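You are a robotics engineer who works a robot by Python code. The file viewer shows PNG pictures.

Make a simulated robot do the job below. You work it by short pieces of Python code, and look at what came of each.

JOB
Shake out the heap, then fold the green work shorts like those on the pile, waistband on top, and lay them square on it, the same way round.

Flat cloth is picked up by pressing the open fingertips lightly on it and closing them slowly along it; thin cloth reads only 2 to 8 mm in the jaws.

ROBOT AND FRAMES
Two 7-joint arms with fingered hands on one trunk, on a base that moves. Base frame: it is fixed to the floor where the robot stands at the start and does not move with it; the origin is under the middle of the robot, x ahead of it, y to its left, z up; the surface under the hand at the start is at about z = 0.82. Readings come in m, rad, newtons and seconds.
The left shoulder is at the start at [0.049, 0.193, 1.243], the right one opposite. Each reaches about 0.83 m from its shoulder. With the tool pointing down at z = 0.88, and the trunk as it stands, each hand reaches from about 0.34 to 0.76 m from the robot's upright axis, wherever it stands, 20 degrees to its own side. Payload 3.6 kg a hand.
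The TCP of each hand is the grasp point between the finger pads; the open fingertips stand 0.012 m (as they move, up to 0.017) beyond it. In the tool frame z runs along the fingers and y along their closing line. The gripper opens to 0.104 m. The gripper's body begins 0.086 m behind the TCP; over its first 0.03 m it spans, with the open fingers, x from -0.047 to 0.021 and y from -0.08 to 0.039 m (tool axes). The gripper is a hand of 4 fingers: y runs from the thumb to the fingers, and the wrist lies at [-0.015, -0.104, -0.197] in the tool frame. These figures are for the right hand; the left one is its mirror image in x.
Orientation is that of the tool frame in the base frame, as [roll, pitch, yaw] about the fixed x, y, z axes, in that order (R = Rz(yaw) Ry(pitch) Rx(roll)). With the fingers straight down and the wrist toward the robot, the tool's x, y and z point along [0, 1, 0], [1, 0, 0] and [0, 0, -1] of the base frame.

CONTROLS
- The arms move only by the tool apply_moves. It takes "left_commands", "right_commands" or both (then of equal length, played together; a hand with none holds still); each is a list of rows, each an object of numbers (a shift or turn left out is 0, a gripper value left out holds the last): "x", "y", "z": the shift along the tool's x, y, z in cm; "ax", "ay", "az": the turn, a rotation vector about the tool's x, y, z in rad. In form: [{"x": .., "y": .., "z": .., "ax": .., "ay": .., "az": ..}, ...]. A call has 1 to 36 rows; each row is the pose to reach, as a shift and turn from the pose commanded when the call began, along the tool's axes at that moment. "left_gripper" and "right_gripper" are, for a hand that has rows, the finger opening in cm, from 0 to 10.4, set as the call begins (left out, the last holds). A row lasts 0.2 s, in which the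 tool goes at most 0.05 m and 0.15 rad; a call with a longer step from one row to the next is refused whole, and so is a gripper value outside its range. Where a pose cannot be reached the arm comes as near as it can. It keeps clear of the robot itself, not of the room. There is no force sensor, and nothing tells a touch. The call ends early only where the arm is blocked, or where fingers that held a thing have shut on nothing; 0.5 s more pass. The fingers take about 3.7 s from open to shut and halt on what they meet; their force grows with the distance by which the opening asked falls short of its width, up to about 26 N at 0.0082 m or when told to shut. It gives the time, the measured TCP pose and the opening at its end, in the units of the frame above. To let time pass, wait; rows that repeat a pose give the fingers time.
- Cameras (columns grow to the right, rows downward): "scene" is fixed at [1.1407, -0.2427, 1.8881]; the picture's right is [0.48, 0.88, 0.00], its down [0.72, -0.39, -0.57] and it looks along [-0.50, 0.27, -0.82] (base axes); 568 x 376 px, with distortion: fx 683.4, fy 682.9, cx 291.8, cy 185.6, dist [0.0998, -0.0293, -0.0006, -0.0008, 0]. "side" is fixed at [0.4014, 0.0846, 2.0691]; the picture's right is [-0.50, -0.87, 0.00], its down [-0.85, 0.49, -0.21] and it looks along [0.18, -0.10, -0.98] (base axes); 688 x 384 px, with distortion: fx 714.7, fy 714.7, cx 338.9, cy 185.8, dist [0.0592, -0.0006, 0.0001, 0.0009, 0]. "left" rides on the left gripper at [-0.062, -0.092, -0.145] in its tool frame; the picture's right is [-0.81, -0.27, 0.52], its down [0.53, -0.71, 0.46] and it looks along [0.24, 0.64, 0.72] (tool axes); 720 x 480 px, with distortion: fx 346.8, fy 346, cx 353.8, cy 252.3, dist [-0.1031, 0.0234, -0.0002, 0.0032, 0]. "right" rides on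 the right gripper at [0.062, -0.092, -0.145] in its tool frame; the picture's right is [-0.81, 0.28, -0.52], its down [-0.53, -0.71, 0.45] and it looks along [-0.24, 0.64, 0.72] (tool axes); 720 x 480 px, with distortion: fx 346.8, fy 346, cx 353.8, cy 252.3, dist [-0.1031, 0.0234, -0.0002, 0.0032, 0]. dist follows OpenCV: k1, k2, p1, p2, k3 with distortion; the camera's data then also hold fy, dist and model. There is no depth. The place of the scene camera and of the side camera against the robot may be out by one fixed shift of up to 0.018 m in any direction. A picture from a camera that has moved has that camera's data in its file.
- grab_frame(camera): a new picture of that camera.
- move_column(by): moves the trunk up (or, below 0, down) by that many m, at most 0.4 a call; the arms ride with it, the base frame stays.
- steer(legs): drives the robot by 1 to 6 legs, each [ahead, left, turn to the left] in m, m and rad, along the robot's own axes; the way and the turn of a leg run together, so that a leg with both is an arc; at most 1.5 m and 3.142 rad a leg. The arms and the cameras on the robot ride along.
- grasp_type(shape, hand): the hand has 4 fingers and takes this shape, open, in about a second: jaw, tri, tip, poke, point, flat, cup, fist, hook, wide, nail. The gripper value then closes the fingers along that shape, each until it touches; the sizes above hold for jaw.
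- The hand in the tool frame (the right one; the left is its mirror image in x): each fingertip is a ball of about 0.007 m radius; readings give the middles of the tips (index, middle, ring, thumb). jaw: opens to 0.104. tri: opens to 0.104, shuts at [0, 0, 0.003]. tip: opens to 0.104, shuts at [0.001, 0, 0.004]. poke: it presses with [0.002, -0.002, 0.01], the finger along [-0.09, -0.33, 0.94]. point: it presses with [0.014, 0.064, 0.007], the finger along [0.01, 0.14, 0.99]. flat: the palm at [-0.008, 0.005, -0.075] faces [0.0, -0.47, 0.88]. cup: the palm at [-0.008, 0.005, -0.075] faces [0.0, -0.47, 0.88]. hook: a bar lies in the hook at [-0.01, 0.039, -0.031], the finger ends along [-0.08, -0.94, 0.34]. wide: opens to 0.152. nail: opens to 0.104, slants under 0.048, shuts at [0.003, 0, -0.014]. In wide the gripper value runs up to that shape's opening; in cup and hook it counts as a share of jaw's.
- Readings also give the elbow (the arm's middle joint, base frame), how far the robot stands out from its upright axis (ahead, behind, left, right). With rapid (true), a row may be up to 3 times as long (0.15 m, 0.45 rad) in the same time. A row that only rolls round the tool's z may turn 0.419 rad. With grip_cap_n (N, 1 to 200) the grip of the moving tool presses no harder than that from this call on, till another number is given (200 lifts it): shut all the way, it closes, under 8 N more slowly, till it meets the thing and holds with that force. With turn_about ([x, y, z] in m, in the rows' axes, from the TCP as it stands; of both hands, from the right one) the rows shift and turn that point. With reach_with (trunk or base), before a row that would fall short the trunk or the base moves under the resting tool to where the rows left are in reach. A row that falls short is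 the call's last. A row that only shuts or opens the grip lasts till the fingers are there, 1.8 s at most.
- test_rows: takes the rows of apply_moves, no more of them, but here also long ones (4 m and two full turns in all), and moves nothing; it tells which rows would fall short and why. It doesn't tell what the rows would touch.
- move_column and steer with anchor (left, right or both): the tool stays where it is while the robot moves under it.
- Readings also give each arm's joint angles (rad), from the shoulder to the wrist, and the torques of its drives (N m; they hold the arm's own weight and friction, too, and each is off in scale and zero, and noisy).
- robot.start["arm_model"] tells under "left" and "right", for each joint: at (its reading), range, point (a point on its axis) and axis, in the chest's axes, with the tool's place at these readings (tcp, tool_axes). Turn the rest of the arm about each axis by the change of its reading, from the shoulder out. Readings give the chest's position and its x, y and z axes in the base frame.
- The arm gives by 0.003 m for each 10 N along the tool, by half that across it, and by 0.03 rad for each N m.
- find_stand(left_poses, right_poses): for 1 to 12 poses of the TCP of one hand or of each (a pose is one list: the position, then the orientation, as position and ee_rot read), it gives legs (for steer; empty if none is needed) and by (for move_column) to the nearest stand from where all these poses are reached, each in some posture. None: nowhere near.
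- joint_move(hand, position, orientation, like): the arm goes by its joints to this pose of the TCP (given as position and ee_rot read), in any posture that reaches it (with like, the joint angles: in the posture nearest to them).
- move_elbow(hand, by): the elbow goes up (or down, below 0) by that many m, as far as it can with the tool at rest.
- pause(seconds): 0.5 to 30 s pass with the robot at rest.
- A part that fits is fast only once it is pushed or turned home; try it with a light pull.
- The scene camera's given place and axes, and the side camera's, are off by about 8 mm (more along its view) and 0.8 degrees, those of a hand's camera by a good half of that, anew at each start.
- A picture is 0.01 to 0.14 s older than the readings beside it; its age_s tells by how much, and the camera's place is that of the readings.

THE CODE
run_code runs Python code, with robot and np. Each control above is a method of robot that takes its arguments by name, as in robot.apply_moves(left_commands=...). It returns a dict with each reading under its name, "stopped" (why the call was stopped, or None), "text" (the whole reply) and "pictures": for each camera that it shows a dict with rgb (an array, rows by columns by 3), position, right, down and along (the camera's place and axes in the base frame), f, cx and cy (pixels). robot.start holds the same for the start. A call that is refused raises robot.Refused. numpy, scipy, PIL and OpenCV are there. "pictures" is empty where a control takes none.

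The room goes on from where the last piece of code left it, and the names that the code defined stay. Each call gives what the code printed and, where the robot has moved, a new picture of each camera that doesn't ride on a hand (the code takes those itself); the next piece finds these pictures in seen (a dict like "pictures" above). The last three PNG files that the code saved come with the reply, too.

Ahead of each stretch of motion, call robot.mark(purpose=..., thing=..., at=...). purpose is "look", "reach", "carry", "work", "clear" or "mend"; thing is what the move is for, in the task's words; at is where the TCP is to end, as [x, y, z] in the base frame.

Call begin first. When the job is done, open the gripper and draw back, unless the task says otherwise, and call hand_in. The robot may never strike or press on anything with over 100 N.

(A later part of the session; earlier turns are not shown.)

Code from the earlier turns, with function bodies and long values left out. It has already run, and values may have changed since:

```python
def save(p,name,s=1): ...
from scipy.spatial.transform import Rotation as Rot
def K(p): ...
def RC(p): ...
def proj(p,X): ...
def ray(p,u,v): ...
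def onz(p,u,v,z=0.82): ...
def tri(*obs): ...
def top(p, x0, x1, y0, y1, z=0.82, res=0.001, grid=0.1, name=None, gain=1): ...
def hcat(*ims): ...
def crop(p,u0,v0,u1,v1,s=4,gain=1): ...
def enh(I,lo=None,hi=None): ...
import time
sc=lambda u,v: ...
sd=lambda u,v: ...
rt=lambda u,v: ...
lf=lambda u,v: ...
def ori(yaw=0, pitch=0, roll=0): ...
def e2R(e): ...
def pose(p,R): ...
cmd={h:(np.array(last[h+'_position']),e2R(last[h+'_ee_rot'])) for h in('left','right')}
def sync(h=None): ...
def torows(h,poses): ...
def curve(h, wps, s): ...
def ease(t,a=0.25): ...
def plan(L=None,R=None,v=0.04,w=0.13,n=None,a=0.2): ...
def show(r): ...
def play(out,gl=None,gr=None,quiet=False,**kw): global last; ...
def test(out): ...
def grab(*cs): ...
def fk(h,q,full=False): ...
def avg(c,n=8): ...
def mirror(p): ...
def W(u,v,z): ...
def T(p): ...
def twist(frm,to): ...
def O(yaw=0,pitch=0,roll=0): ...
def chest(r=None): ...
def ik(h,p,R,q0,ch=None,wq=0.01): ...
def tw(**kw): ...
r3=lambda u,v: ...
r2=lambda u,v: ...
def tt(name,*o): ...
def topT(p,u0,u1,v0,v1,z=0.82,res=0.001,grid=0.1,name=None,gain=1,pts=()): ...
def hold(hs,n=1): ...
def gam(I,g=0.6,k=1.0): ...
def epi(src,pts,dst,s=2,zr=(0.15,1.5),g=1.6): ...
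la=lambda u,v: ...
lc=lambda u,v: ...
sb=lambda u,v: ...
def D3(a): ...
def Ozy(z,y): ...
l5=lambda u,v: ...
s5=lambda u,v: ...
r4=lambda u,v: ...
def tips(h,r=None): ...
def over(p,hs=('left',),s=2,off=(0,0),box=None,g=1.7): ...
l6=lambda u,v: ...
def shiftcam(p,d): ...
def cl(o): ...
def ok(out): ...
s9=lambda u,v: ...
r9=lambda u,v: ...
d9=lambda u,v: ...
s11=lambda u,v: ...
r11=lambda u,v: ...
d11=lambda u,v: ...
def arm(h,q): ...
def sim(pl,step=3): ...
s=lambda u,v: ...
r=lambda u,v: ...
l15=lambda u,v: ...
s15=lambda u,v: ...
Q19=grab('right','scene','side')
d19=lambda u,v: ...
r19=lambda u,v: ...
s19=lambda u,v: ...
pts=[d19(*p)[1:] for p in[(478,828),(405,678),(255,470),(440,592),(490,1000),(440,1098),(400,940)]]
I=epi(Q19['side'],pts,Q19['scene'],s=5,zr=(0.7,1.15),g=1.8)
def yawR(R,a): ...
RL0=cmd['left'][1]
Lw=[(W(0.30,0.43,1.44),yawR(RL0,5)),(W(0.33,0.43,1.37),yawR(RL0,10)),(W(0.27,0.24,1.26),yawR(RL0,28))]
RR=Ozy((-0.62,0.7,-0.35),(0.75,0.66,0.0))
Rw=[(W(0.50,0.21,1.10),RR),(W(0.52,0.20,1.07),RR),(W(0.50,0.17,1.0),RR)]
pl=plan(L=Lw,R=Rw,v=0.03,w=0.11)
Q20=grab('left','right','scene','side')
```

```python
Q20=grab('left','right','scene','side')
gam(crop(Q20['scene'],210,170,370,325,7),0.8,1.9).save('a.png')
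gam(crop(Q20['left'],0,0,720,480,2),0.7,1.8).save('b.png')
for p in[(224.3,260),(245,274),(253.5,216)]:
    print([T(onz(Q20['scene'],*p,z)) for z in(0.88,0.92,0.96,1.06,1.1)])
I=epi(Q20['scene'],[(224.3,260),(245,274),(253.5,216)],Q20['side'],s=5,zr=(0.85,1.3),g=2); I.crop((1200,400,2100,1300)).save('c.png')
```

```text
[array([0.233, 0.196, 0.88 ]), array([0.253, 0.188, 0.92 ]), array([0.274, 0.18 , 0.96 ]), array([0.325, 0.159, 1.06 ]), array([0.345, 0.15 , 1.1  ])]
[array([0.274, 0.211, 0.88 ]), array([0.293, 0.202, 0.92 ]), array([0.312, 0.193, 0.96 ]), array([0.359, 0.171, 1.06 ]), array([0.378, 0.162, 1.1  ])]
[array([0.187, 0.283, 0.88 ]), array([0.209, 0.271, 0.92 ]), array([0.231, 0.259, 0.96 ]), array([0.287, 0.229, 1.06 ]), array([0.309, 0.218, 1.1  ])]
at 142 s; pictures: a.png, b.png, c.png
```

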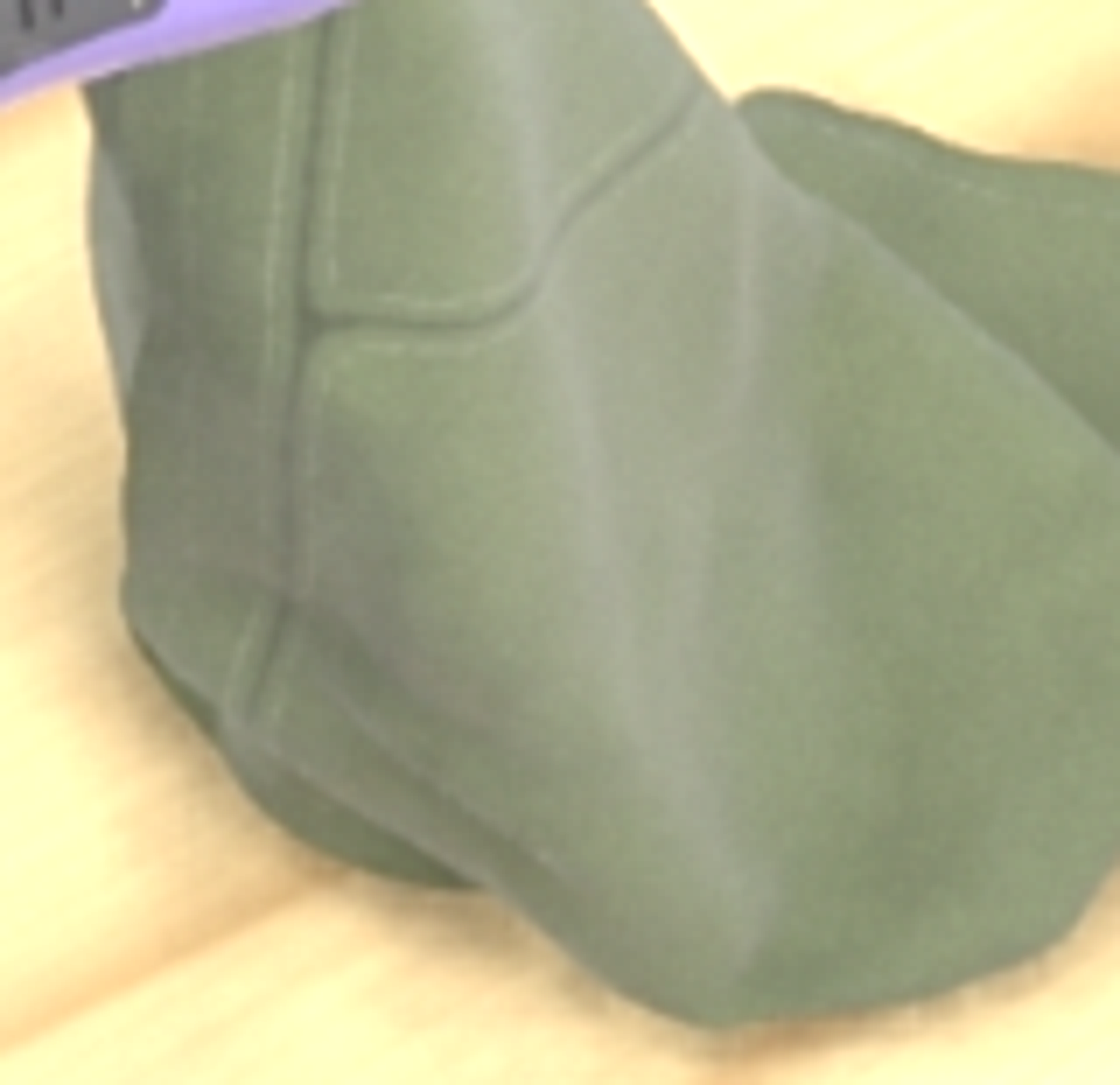

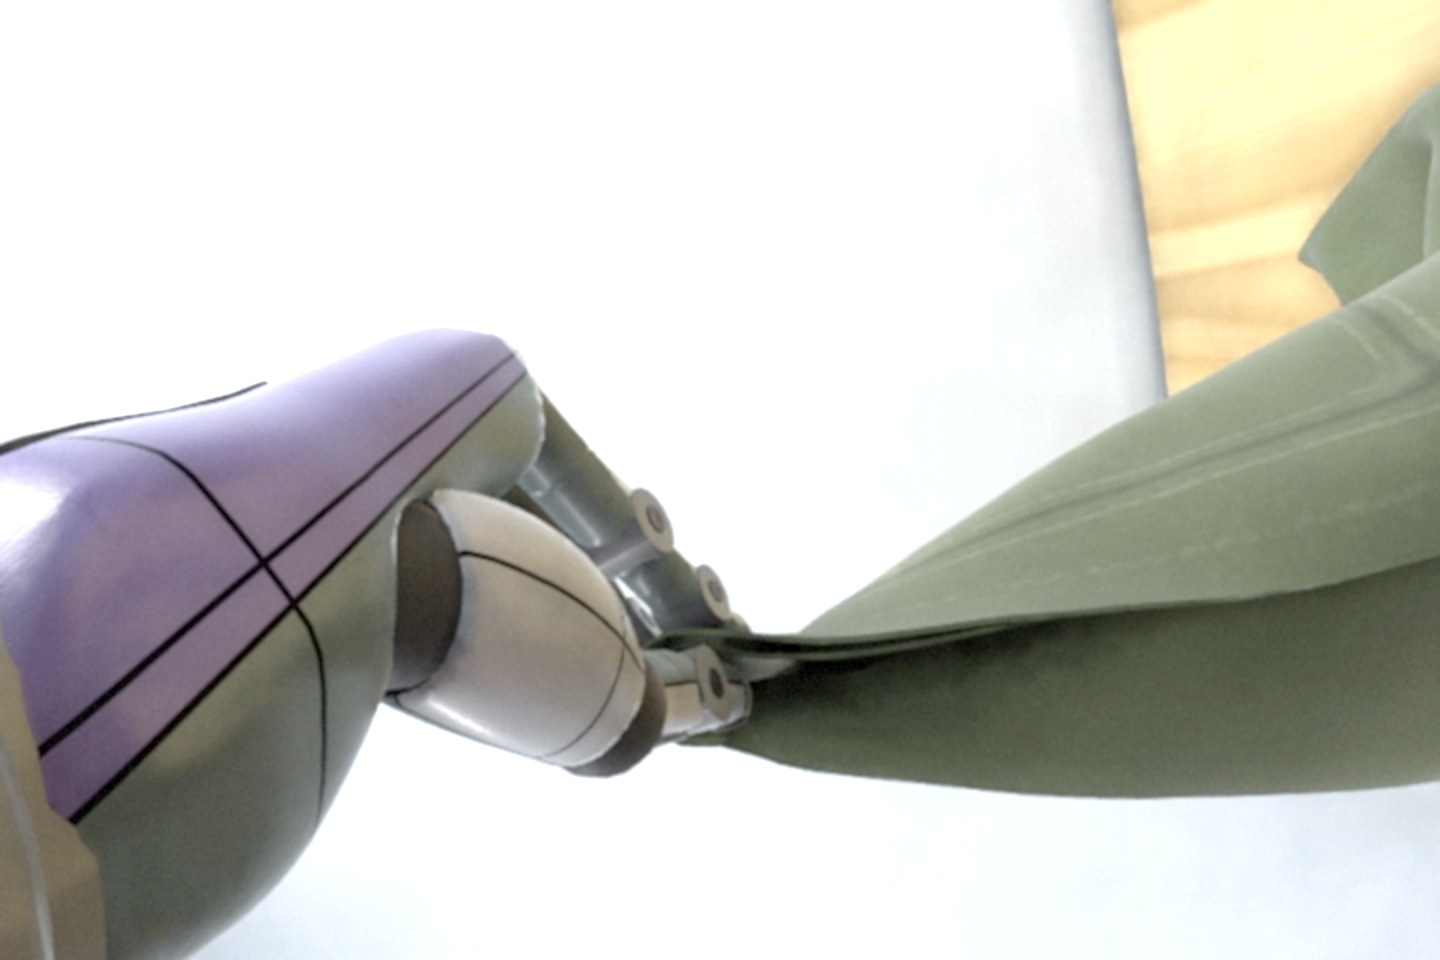

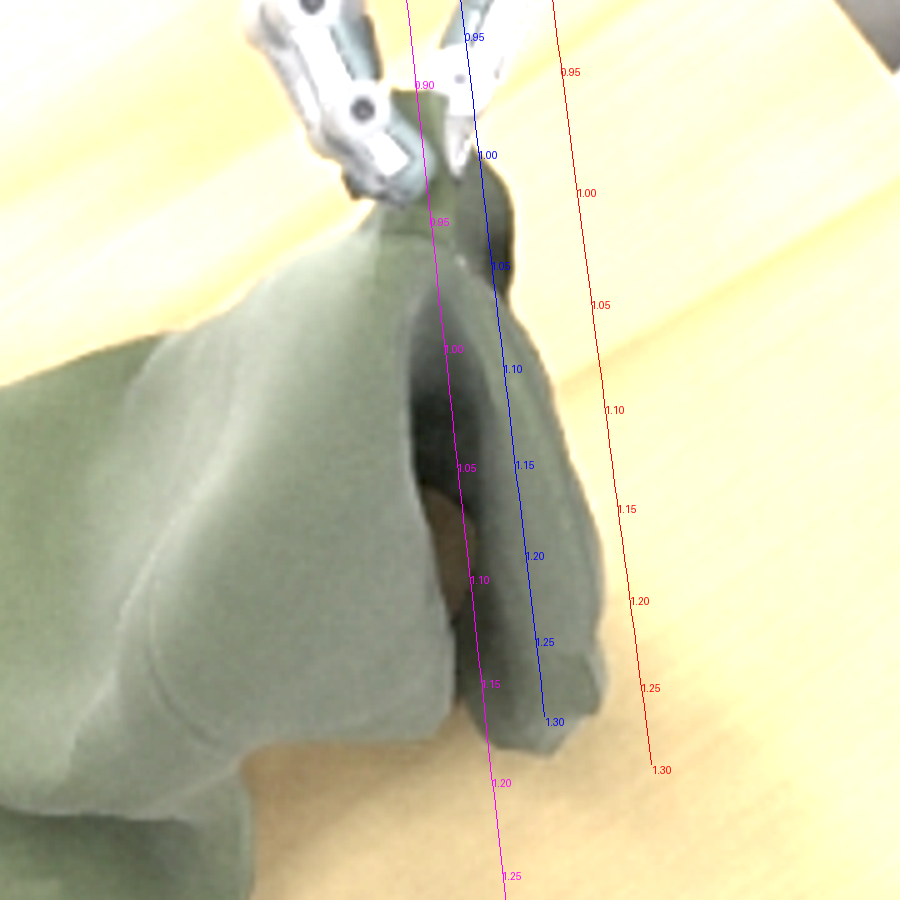

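```python
RR=Ozy((-0.55,0.62,-0.55),(0.75,0.66,0.0))
pl=plan(R=[(W(0.355,0.135,0.955),RR)],v=0.03); sim(pl,3)
if ok(pl):
    robot.mark(purpose='reach',thing='other side of the waistband',at=list(map(float,W(0.26,0.21,0.92))))
    play(pl)
    Q21=grab('right','scene','side')
    gam(crop(Q21['right'],0,160,440,480,3),0.7,2.6).save('a.png')
```

```text
0  r [0.491 0.168 0.997] q[ 0.5  0.9 -0.8  2.4 -0.4 -1.1  2.6] e0.000
3  r [0.415 0.149 0.973] q[ 0.6  0.7 -1.   2.3 -0.5 -1.4  2.4] e0.000
6  r [0.355 0.135 0.955] q[ 0.7  0.4 -1.1  2.3 -0.5 -1.5  2.3] e0.000
6  r [0.355 0.135 0.955] q[ 0.7  0.4 -1.1  2.3 -0.5 -1.5  2.3] e0.000
t=143.5 stopped: None
  left [ 0.64  -0.034  1.26 ] err [ 0.6 -0.2  0.2] rot err 0.001 open 0.0 q [ 2.    0.4  -1.35  2.05  0.32 -1.92  0.19]
  right [ 0.734 -0.131  0.956] err [-0.2 -0.7  0.8] rot err 0.004 open 0.0504 q [ 0.67  0.44 -1.1   2.26 -0.54 -1.53  2.31]
at 144 s; pictures: scene, side, a.png
```

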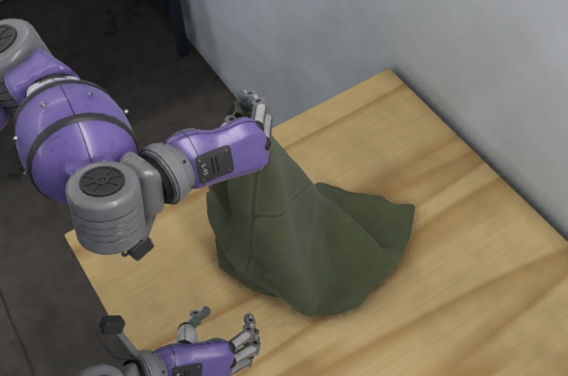

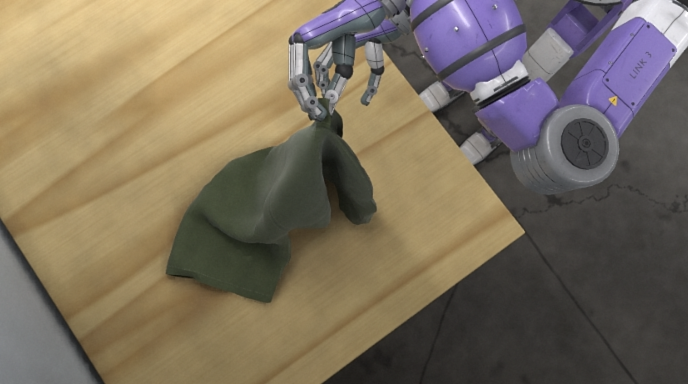

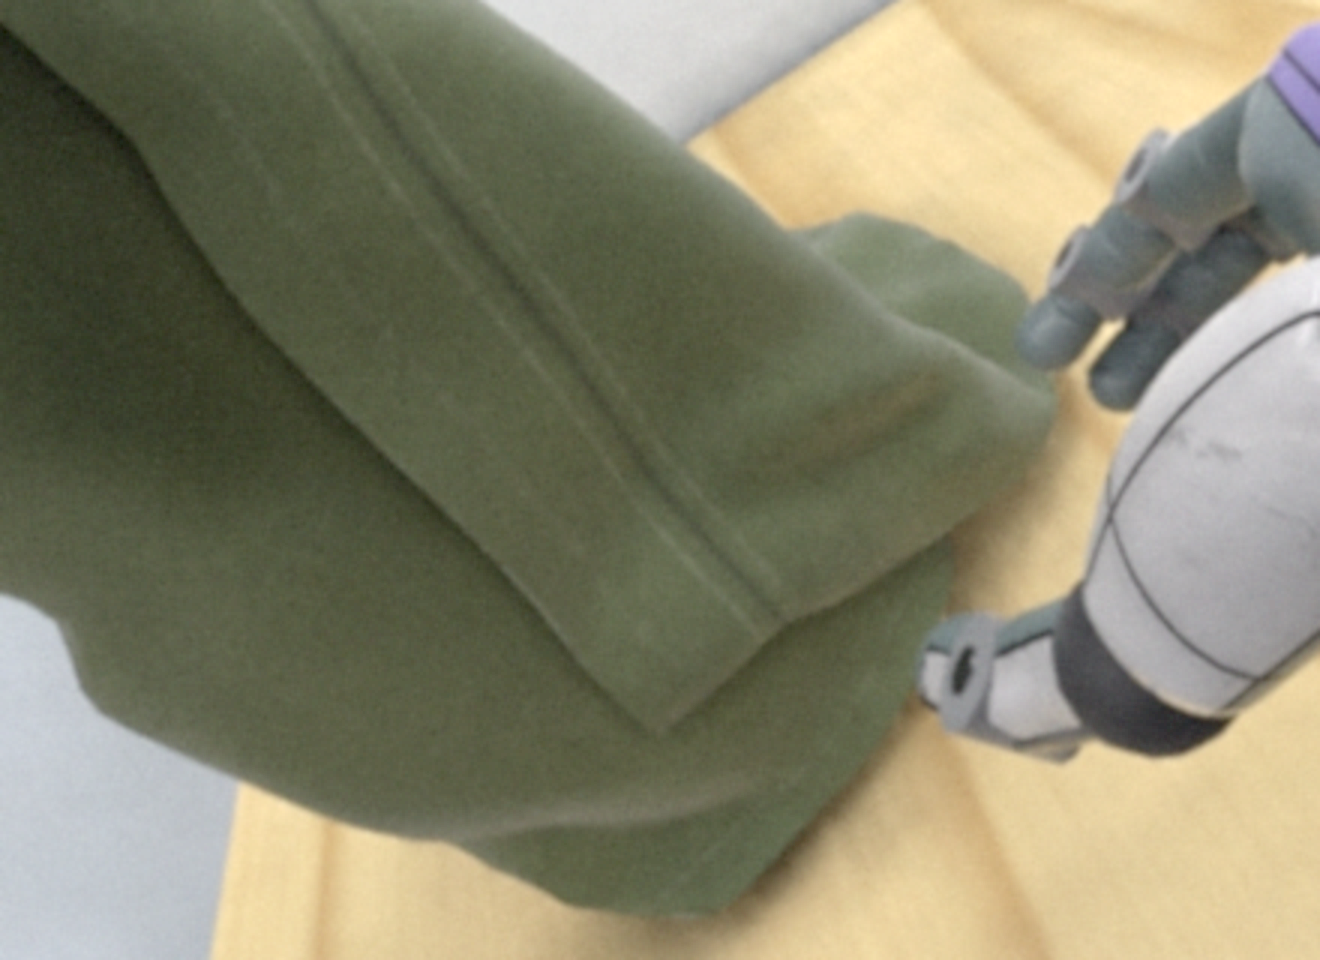

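```python
Q21=grab('right','scene','side')
gam(crop(Q21['right'],0,160,440,480,3),0.7,2.6).save('a.png')
gam(crop(Q21['scene'],195,170,355,325,7),0.8,1.9).save('b.png')
gam(crop(Q21['side'],290,90,400,240,7),0.6,2.2).save('c.png')
```

```text
at 144 s; pictures: a.png, b.png, c.png
```

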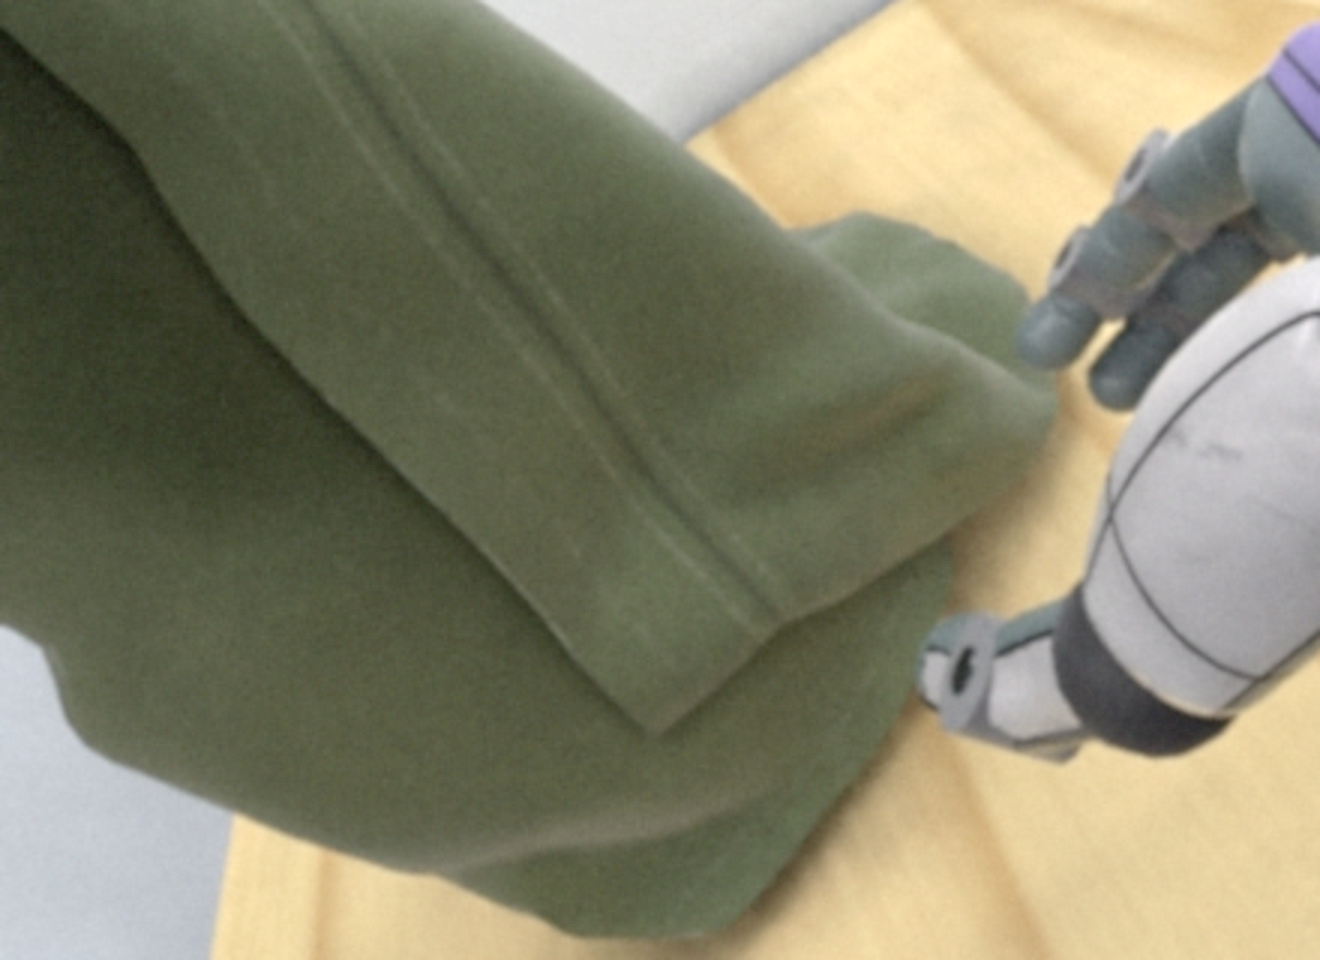

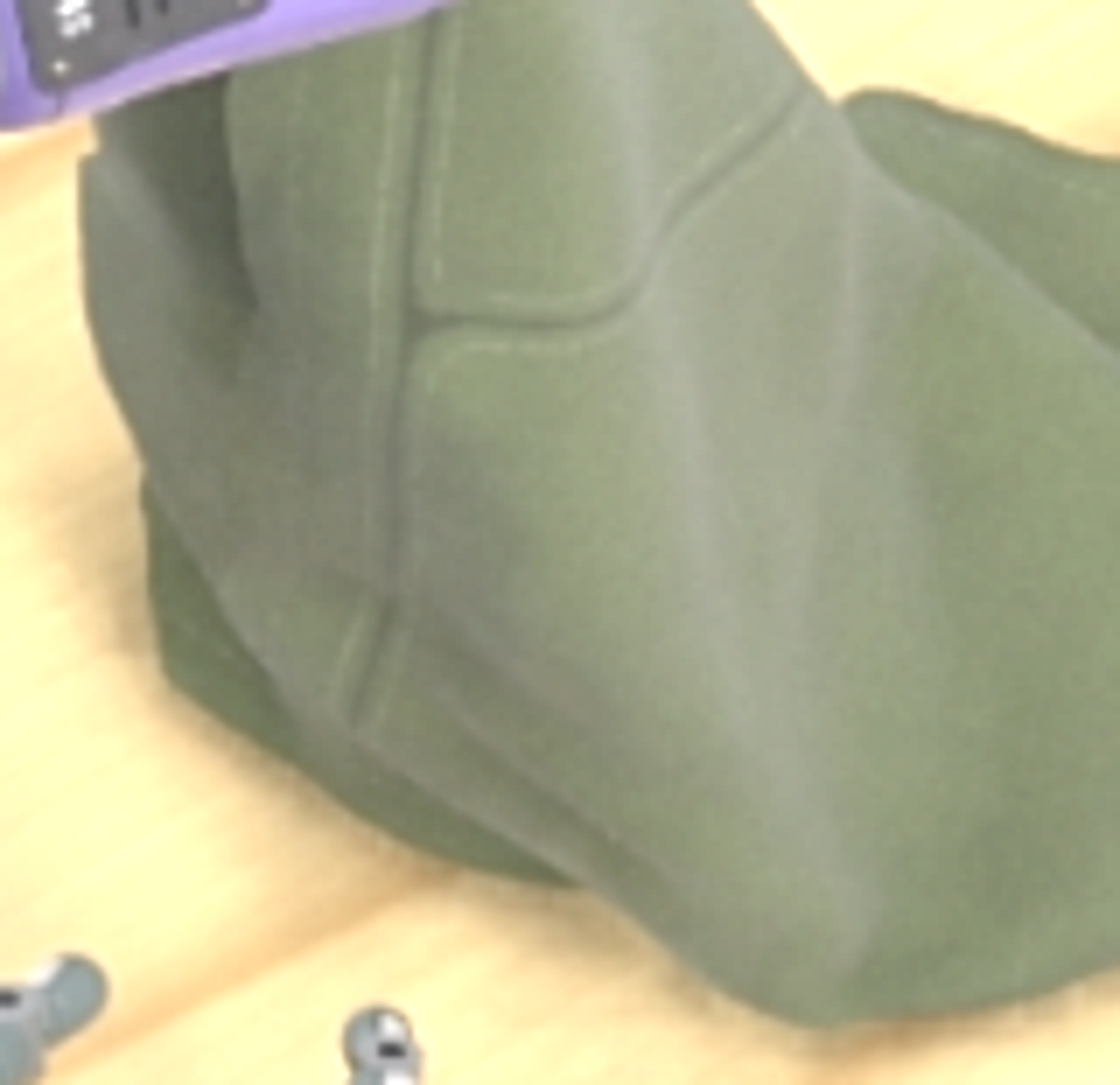

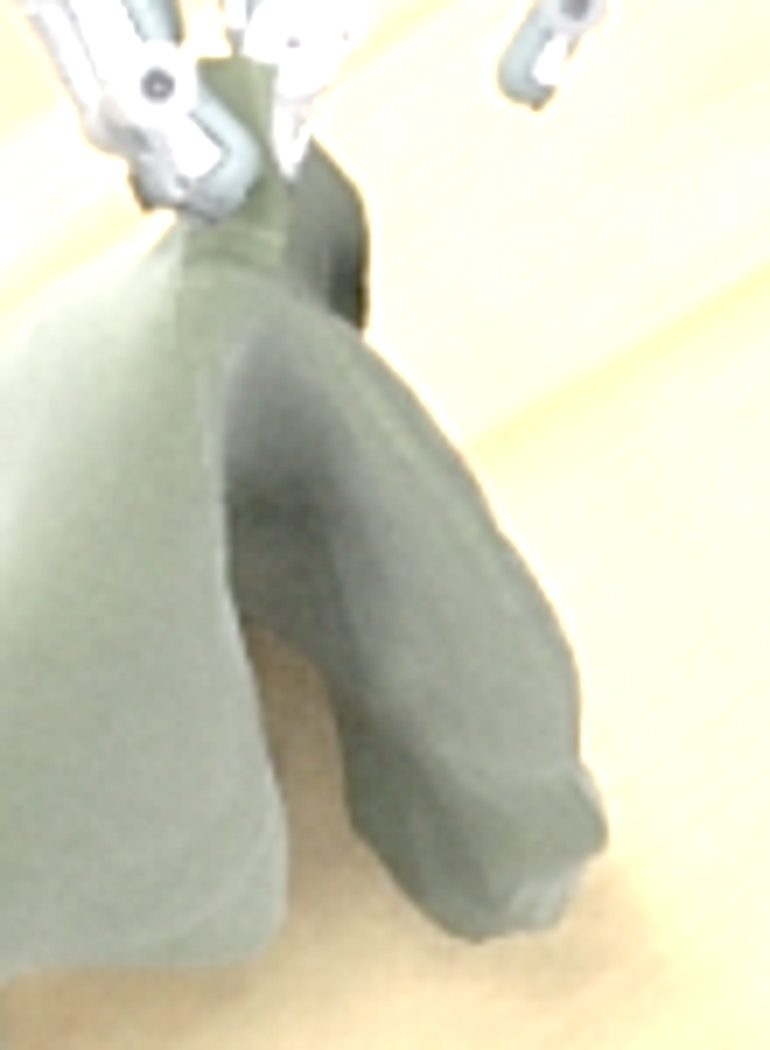

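```python
dR=np.array([0.0055,-0.0022,0])
r21=lambda u,v:(shiftcam(Q21['right'],dR),u/3-0.33,160+v/3-0.33)
s21=lambda u,v:(Q21['scene'],195+u/7-0.43,170+v/7-0.43)
d21=lambda u,v:(Q21['side'],290+u/7-0.43,90+v/7-0.43)
tt('seam end',r21(778,618),s21(355,722))
tt('seam kink',r21(660,480),s21(392,600))
tt('corner?',r21(657,735),s21(240,640))
tt('hip',r21(1052,420),s21(820,1025))
tt('leg hem',r21(720,930),s21(168,680))
tt('leg hem2',r21(950,570),s21(560,885))
tt('leg seam bump',r21(80,740),s21(85,165))
I=epi(r21(0,0)[0],[r21(*p)[1:] for p in[(657,735),(560,640),(400,470),(778,618),(430,870),(580,935)]],Q21['scene'],s=7,zr=(0.18,0.42),g=1.9); I.crop((195*7,170*7,355*7,325*7)).save('a.png')
I=epi(r21(0,0)[0],[r21(*p)[1:] for p in[(657,735),(560,640),(400,470),(778,618),(430,870),(580,935)]],Q21['side'],s=7,zr=(0.18,0.42),g=2.2); I.crop((290*7,90*7,400*7,240*7)).save('b.png')
for p in[(657,735),(560,640),(400,470)]:
    o=r21(*p);d=ray(*o);print([T(o[0]['position']+t*d) for t in(0.26,0.28,0.30,0.32)])
```

```text
seam end [0.284 0.208 0.9  ] [1.5 1.5]
seam kink [0.285 0.22  0.947] [1.8 1.8]
corner? [0.248 0.197 0.902] [1.2 1.2]
hip [0.379 0.273 0.834] [0.6 0.6]
leg hem [0.214 0.191 0.833] [0.6 0.6]
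leg hem2 [0.321 0.238 0.844] [1.4 1.4]
leg seam bump [0.167 0.213 0.985] [0.4 0.4]
[array([0.256, 0.181, 0.918]), array([0.248, 0.195, 0.905]), array([0.241, 0.208, 0.892]), array([0.234, 0.222, 0.879])]
[array([0.251, 0.2  , 0.942]), array([0.244, 0.214, 0.93 ]), array([0.236, 0.229, 0.919]), array([0.229, 0.244, 0.908])]
[array([0.248, 0.224, 0.986]), array([0.24 , 0.241, 0.978]), array([0.232, 0.258, 0.97 ]), array([0.224, 0.274, 0.962])]
at 144 s; pictures: a.png, b.png
```

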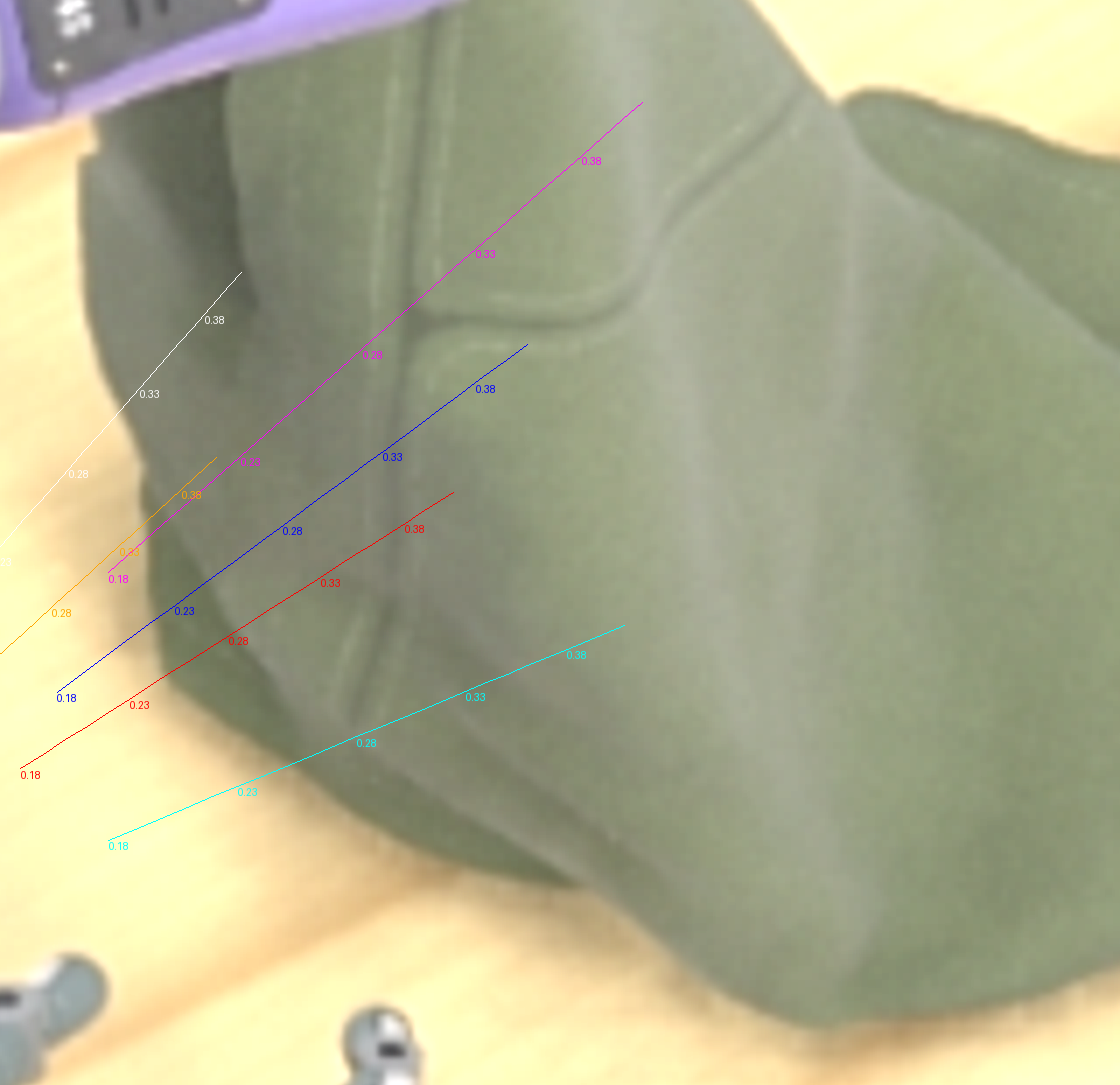

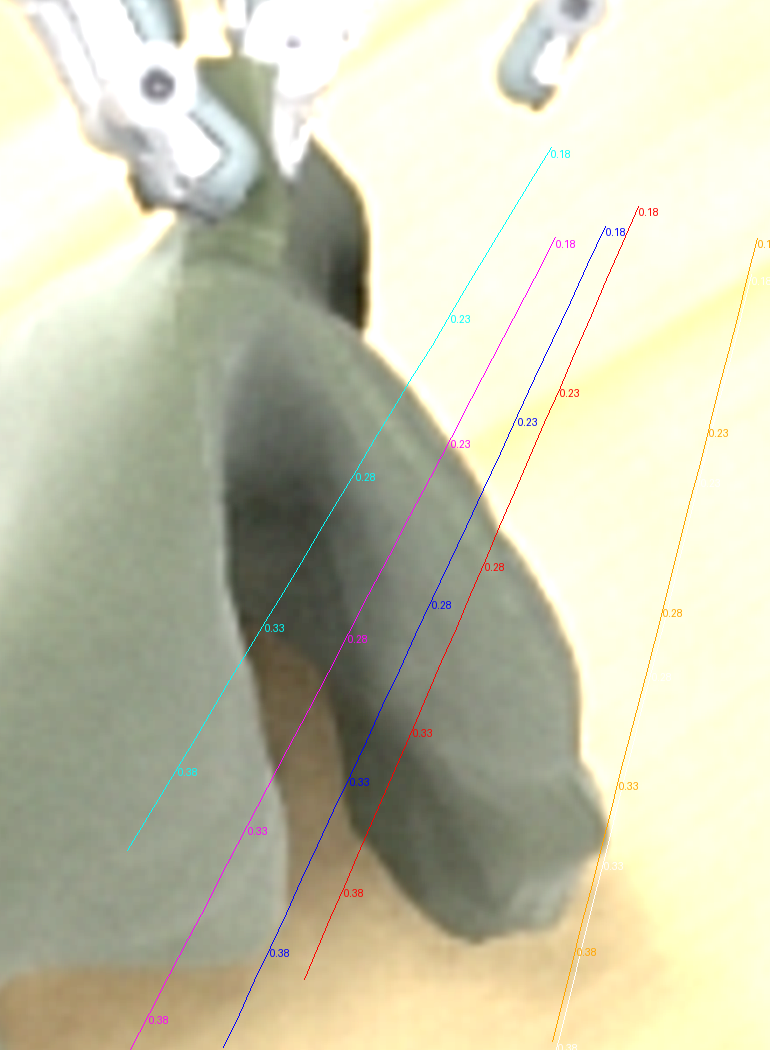

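```python
robot.mark(purpose='work',thing='swing the waistband corner clear of the leg',at=list(map(float,W(0.35,0.14,1.225))))
pl=plan(L=[(W(0.285,0.24,1.225),cmd['left'][1])],R=[(W(0.40,0.135,0.955),RR)],v=0.02)
if ok(pl):
    play(pl,quiet=True)
    last=robot.steer(legs=[[-0.10,-0.07,0]]); sync(); show(last); print(last['robot x, y, heading'],[T(cmd[h][0]) for h in cmd])
    time.sleep(1)
    Q22=grab('right','scene','side')
    gam(crop(Q22['right'],0,160,440,480,3),0.7,2.6).save('a.png')
    gam(crop(Q22['scene'],160,170,355,365,6),0.8,1.9).save('b.png')
    gam(crop(Q22['side'],260,40,420,260,5),0.6,2.2).save('c.png')
```

```text
t=146.8 stopped: None
  left [ 0.737 -0.125  1.226] err [0. 0. 0.] rot err 0.000 open 0.0 q [ 1.96  0.36 -1.43  2.04  0.26 -1.93  0.26]
  right [ 0.861 -0.218  0.956] err [0. 0. 0.] rot err 0.000 open 0.0504 q [ 0.63  0.6  -1.03  2.33 -0.48 -1.45  2.34]
[0.8578, -0.6599, 1.677] [array([0.358, 0.14 , 1.226]), array([0.473, 0.036, 0.956])]
at 148 s; pictures: scene, side, a.png, b.png, c.png
```

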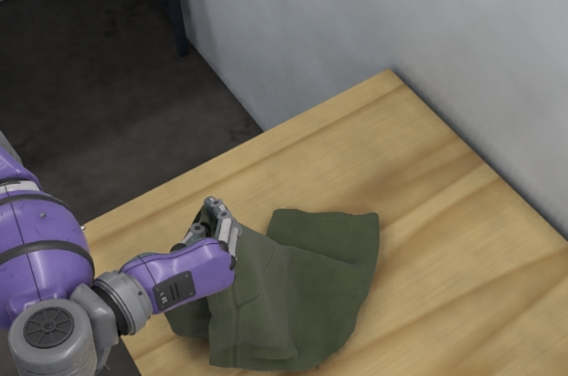

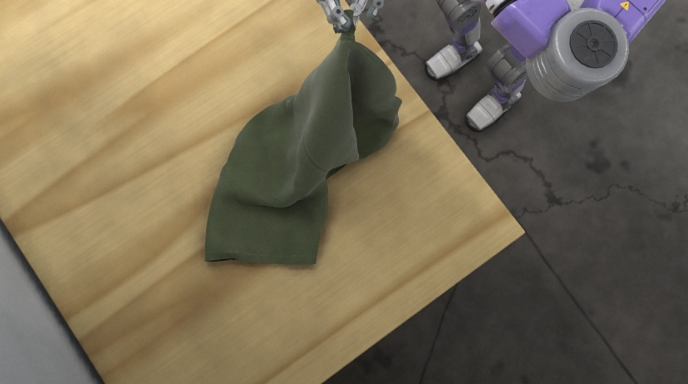

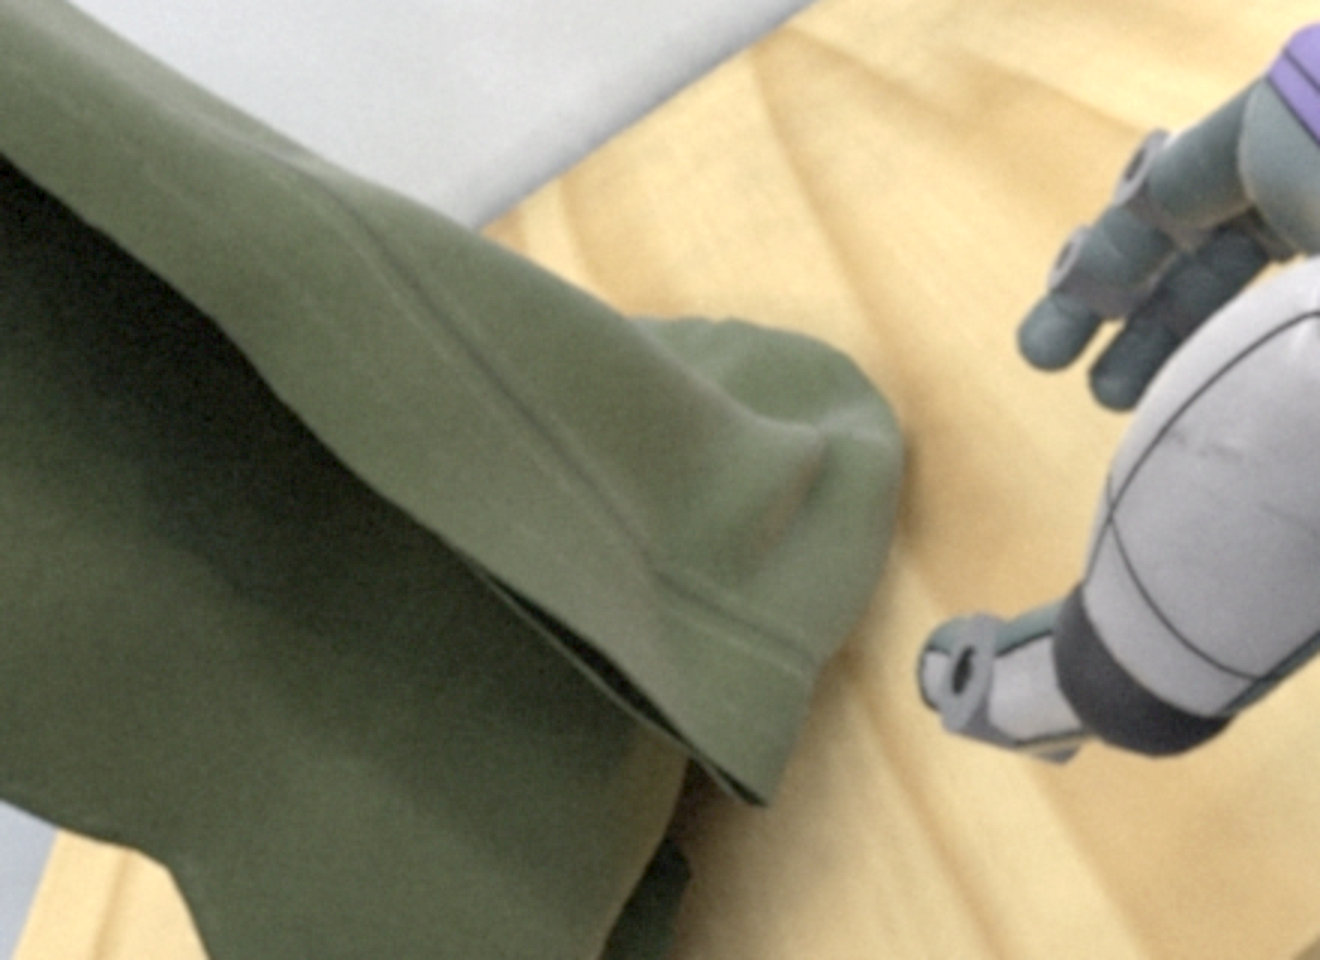

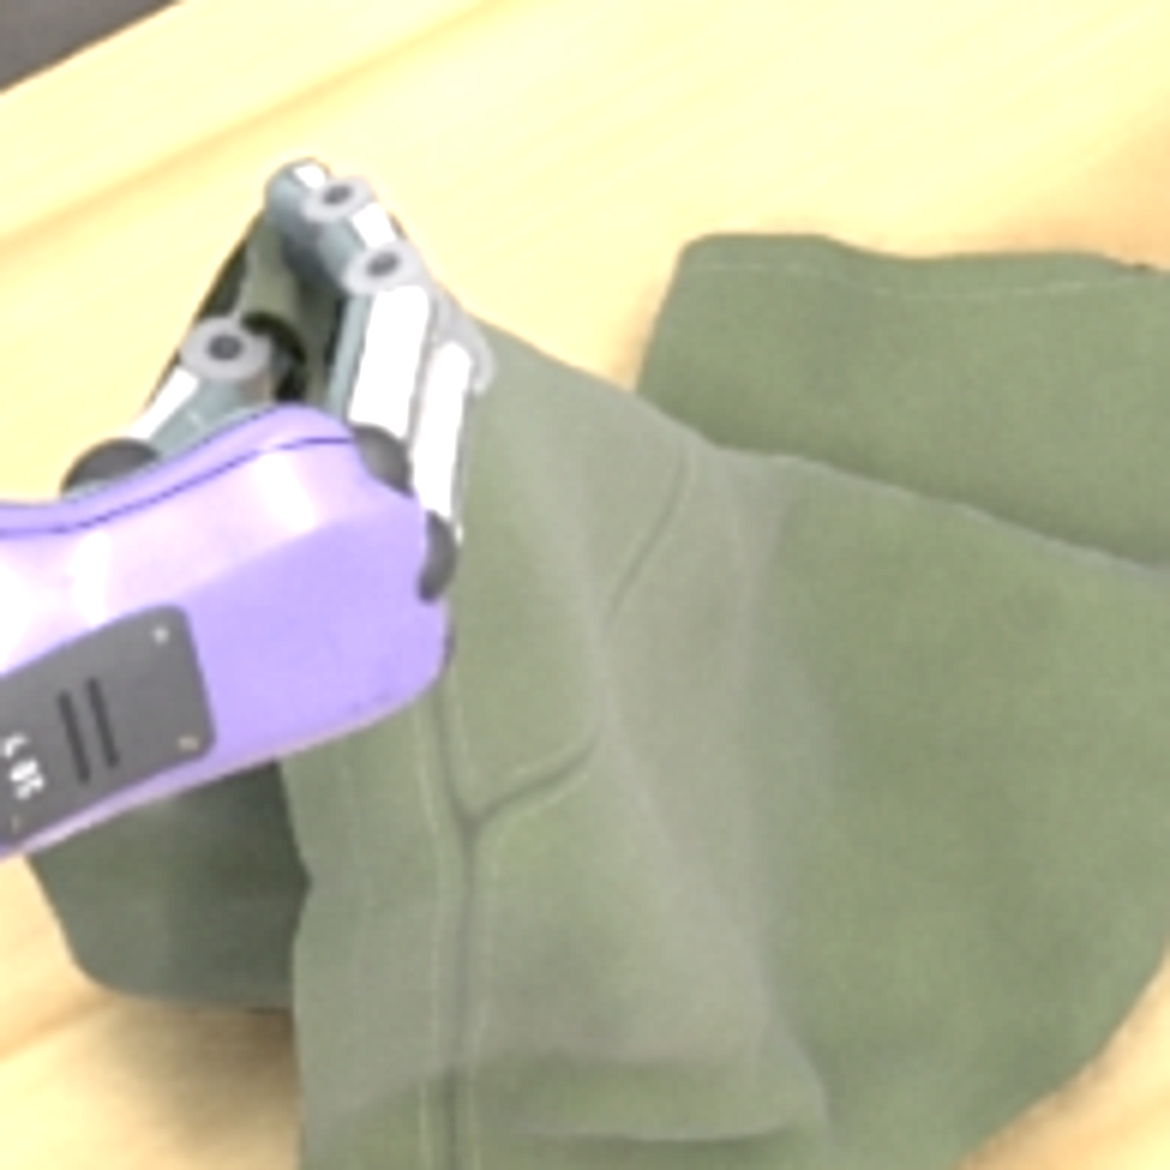

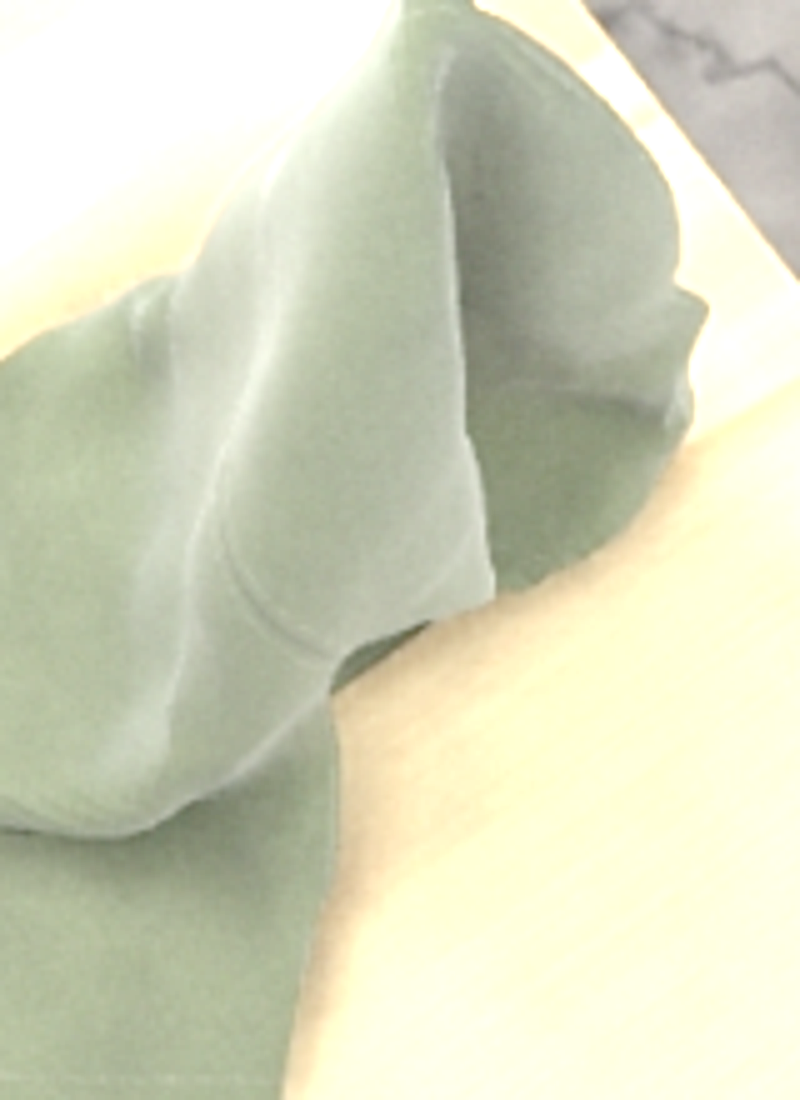

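```python
Q22=grab('right','scene','side')
gam(crop(Q22['scene'],160,280,320,376,8),0.8,1.9).save('b.png')
gam(crop(Q22['right'],0,160,440,480,3),0.7,2.6).save('a.png')
r22=lambda u,v:(shiftcam(Q22['right'],dR),u/3-0.33,160+v/3-0.33)
I=epi(r22(0,0)[0],[r22(*p)[1:] for p in[(768,805),(820,662),(655,572),(640,690),(690,765),(690,870)]],Q22['scene'],s=8,zr=(0.2,0.42),g=1.9); I.crop((160*8,280*8,320*8,376*8)).save('c.png')
```

```text
at 150 s; pictures: b.png, a.png, c.png
```

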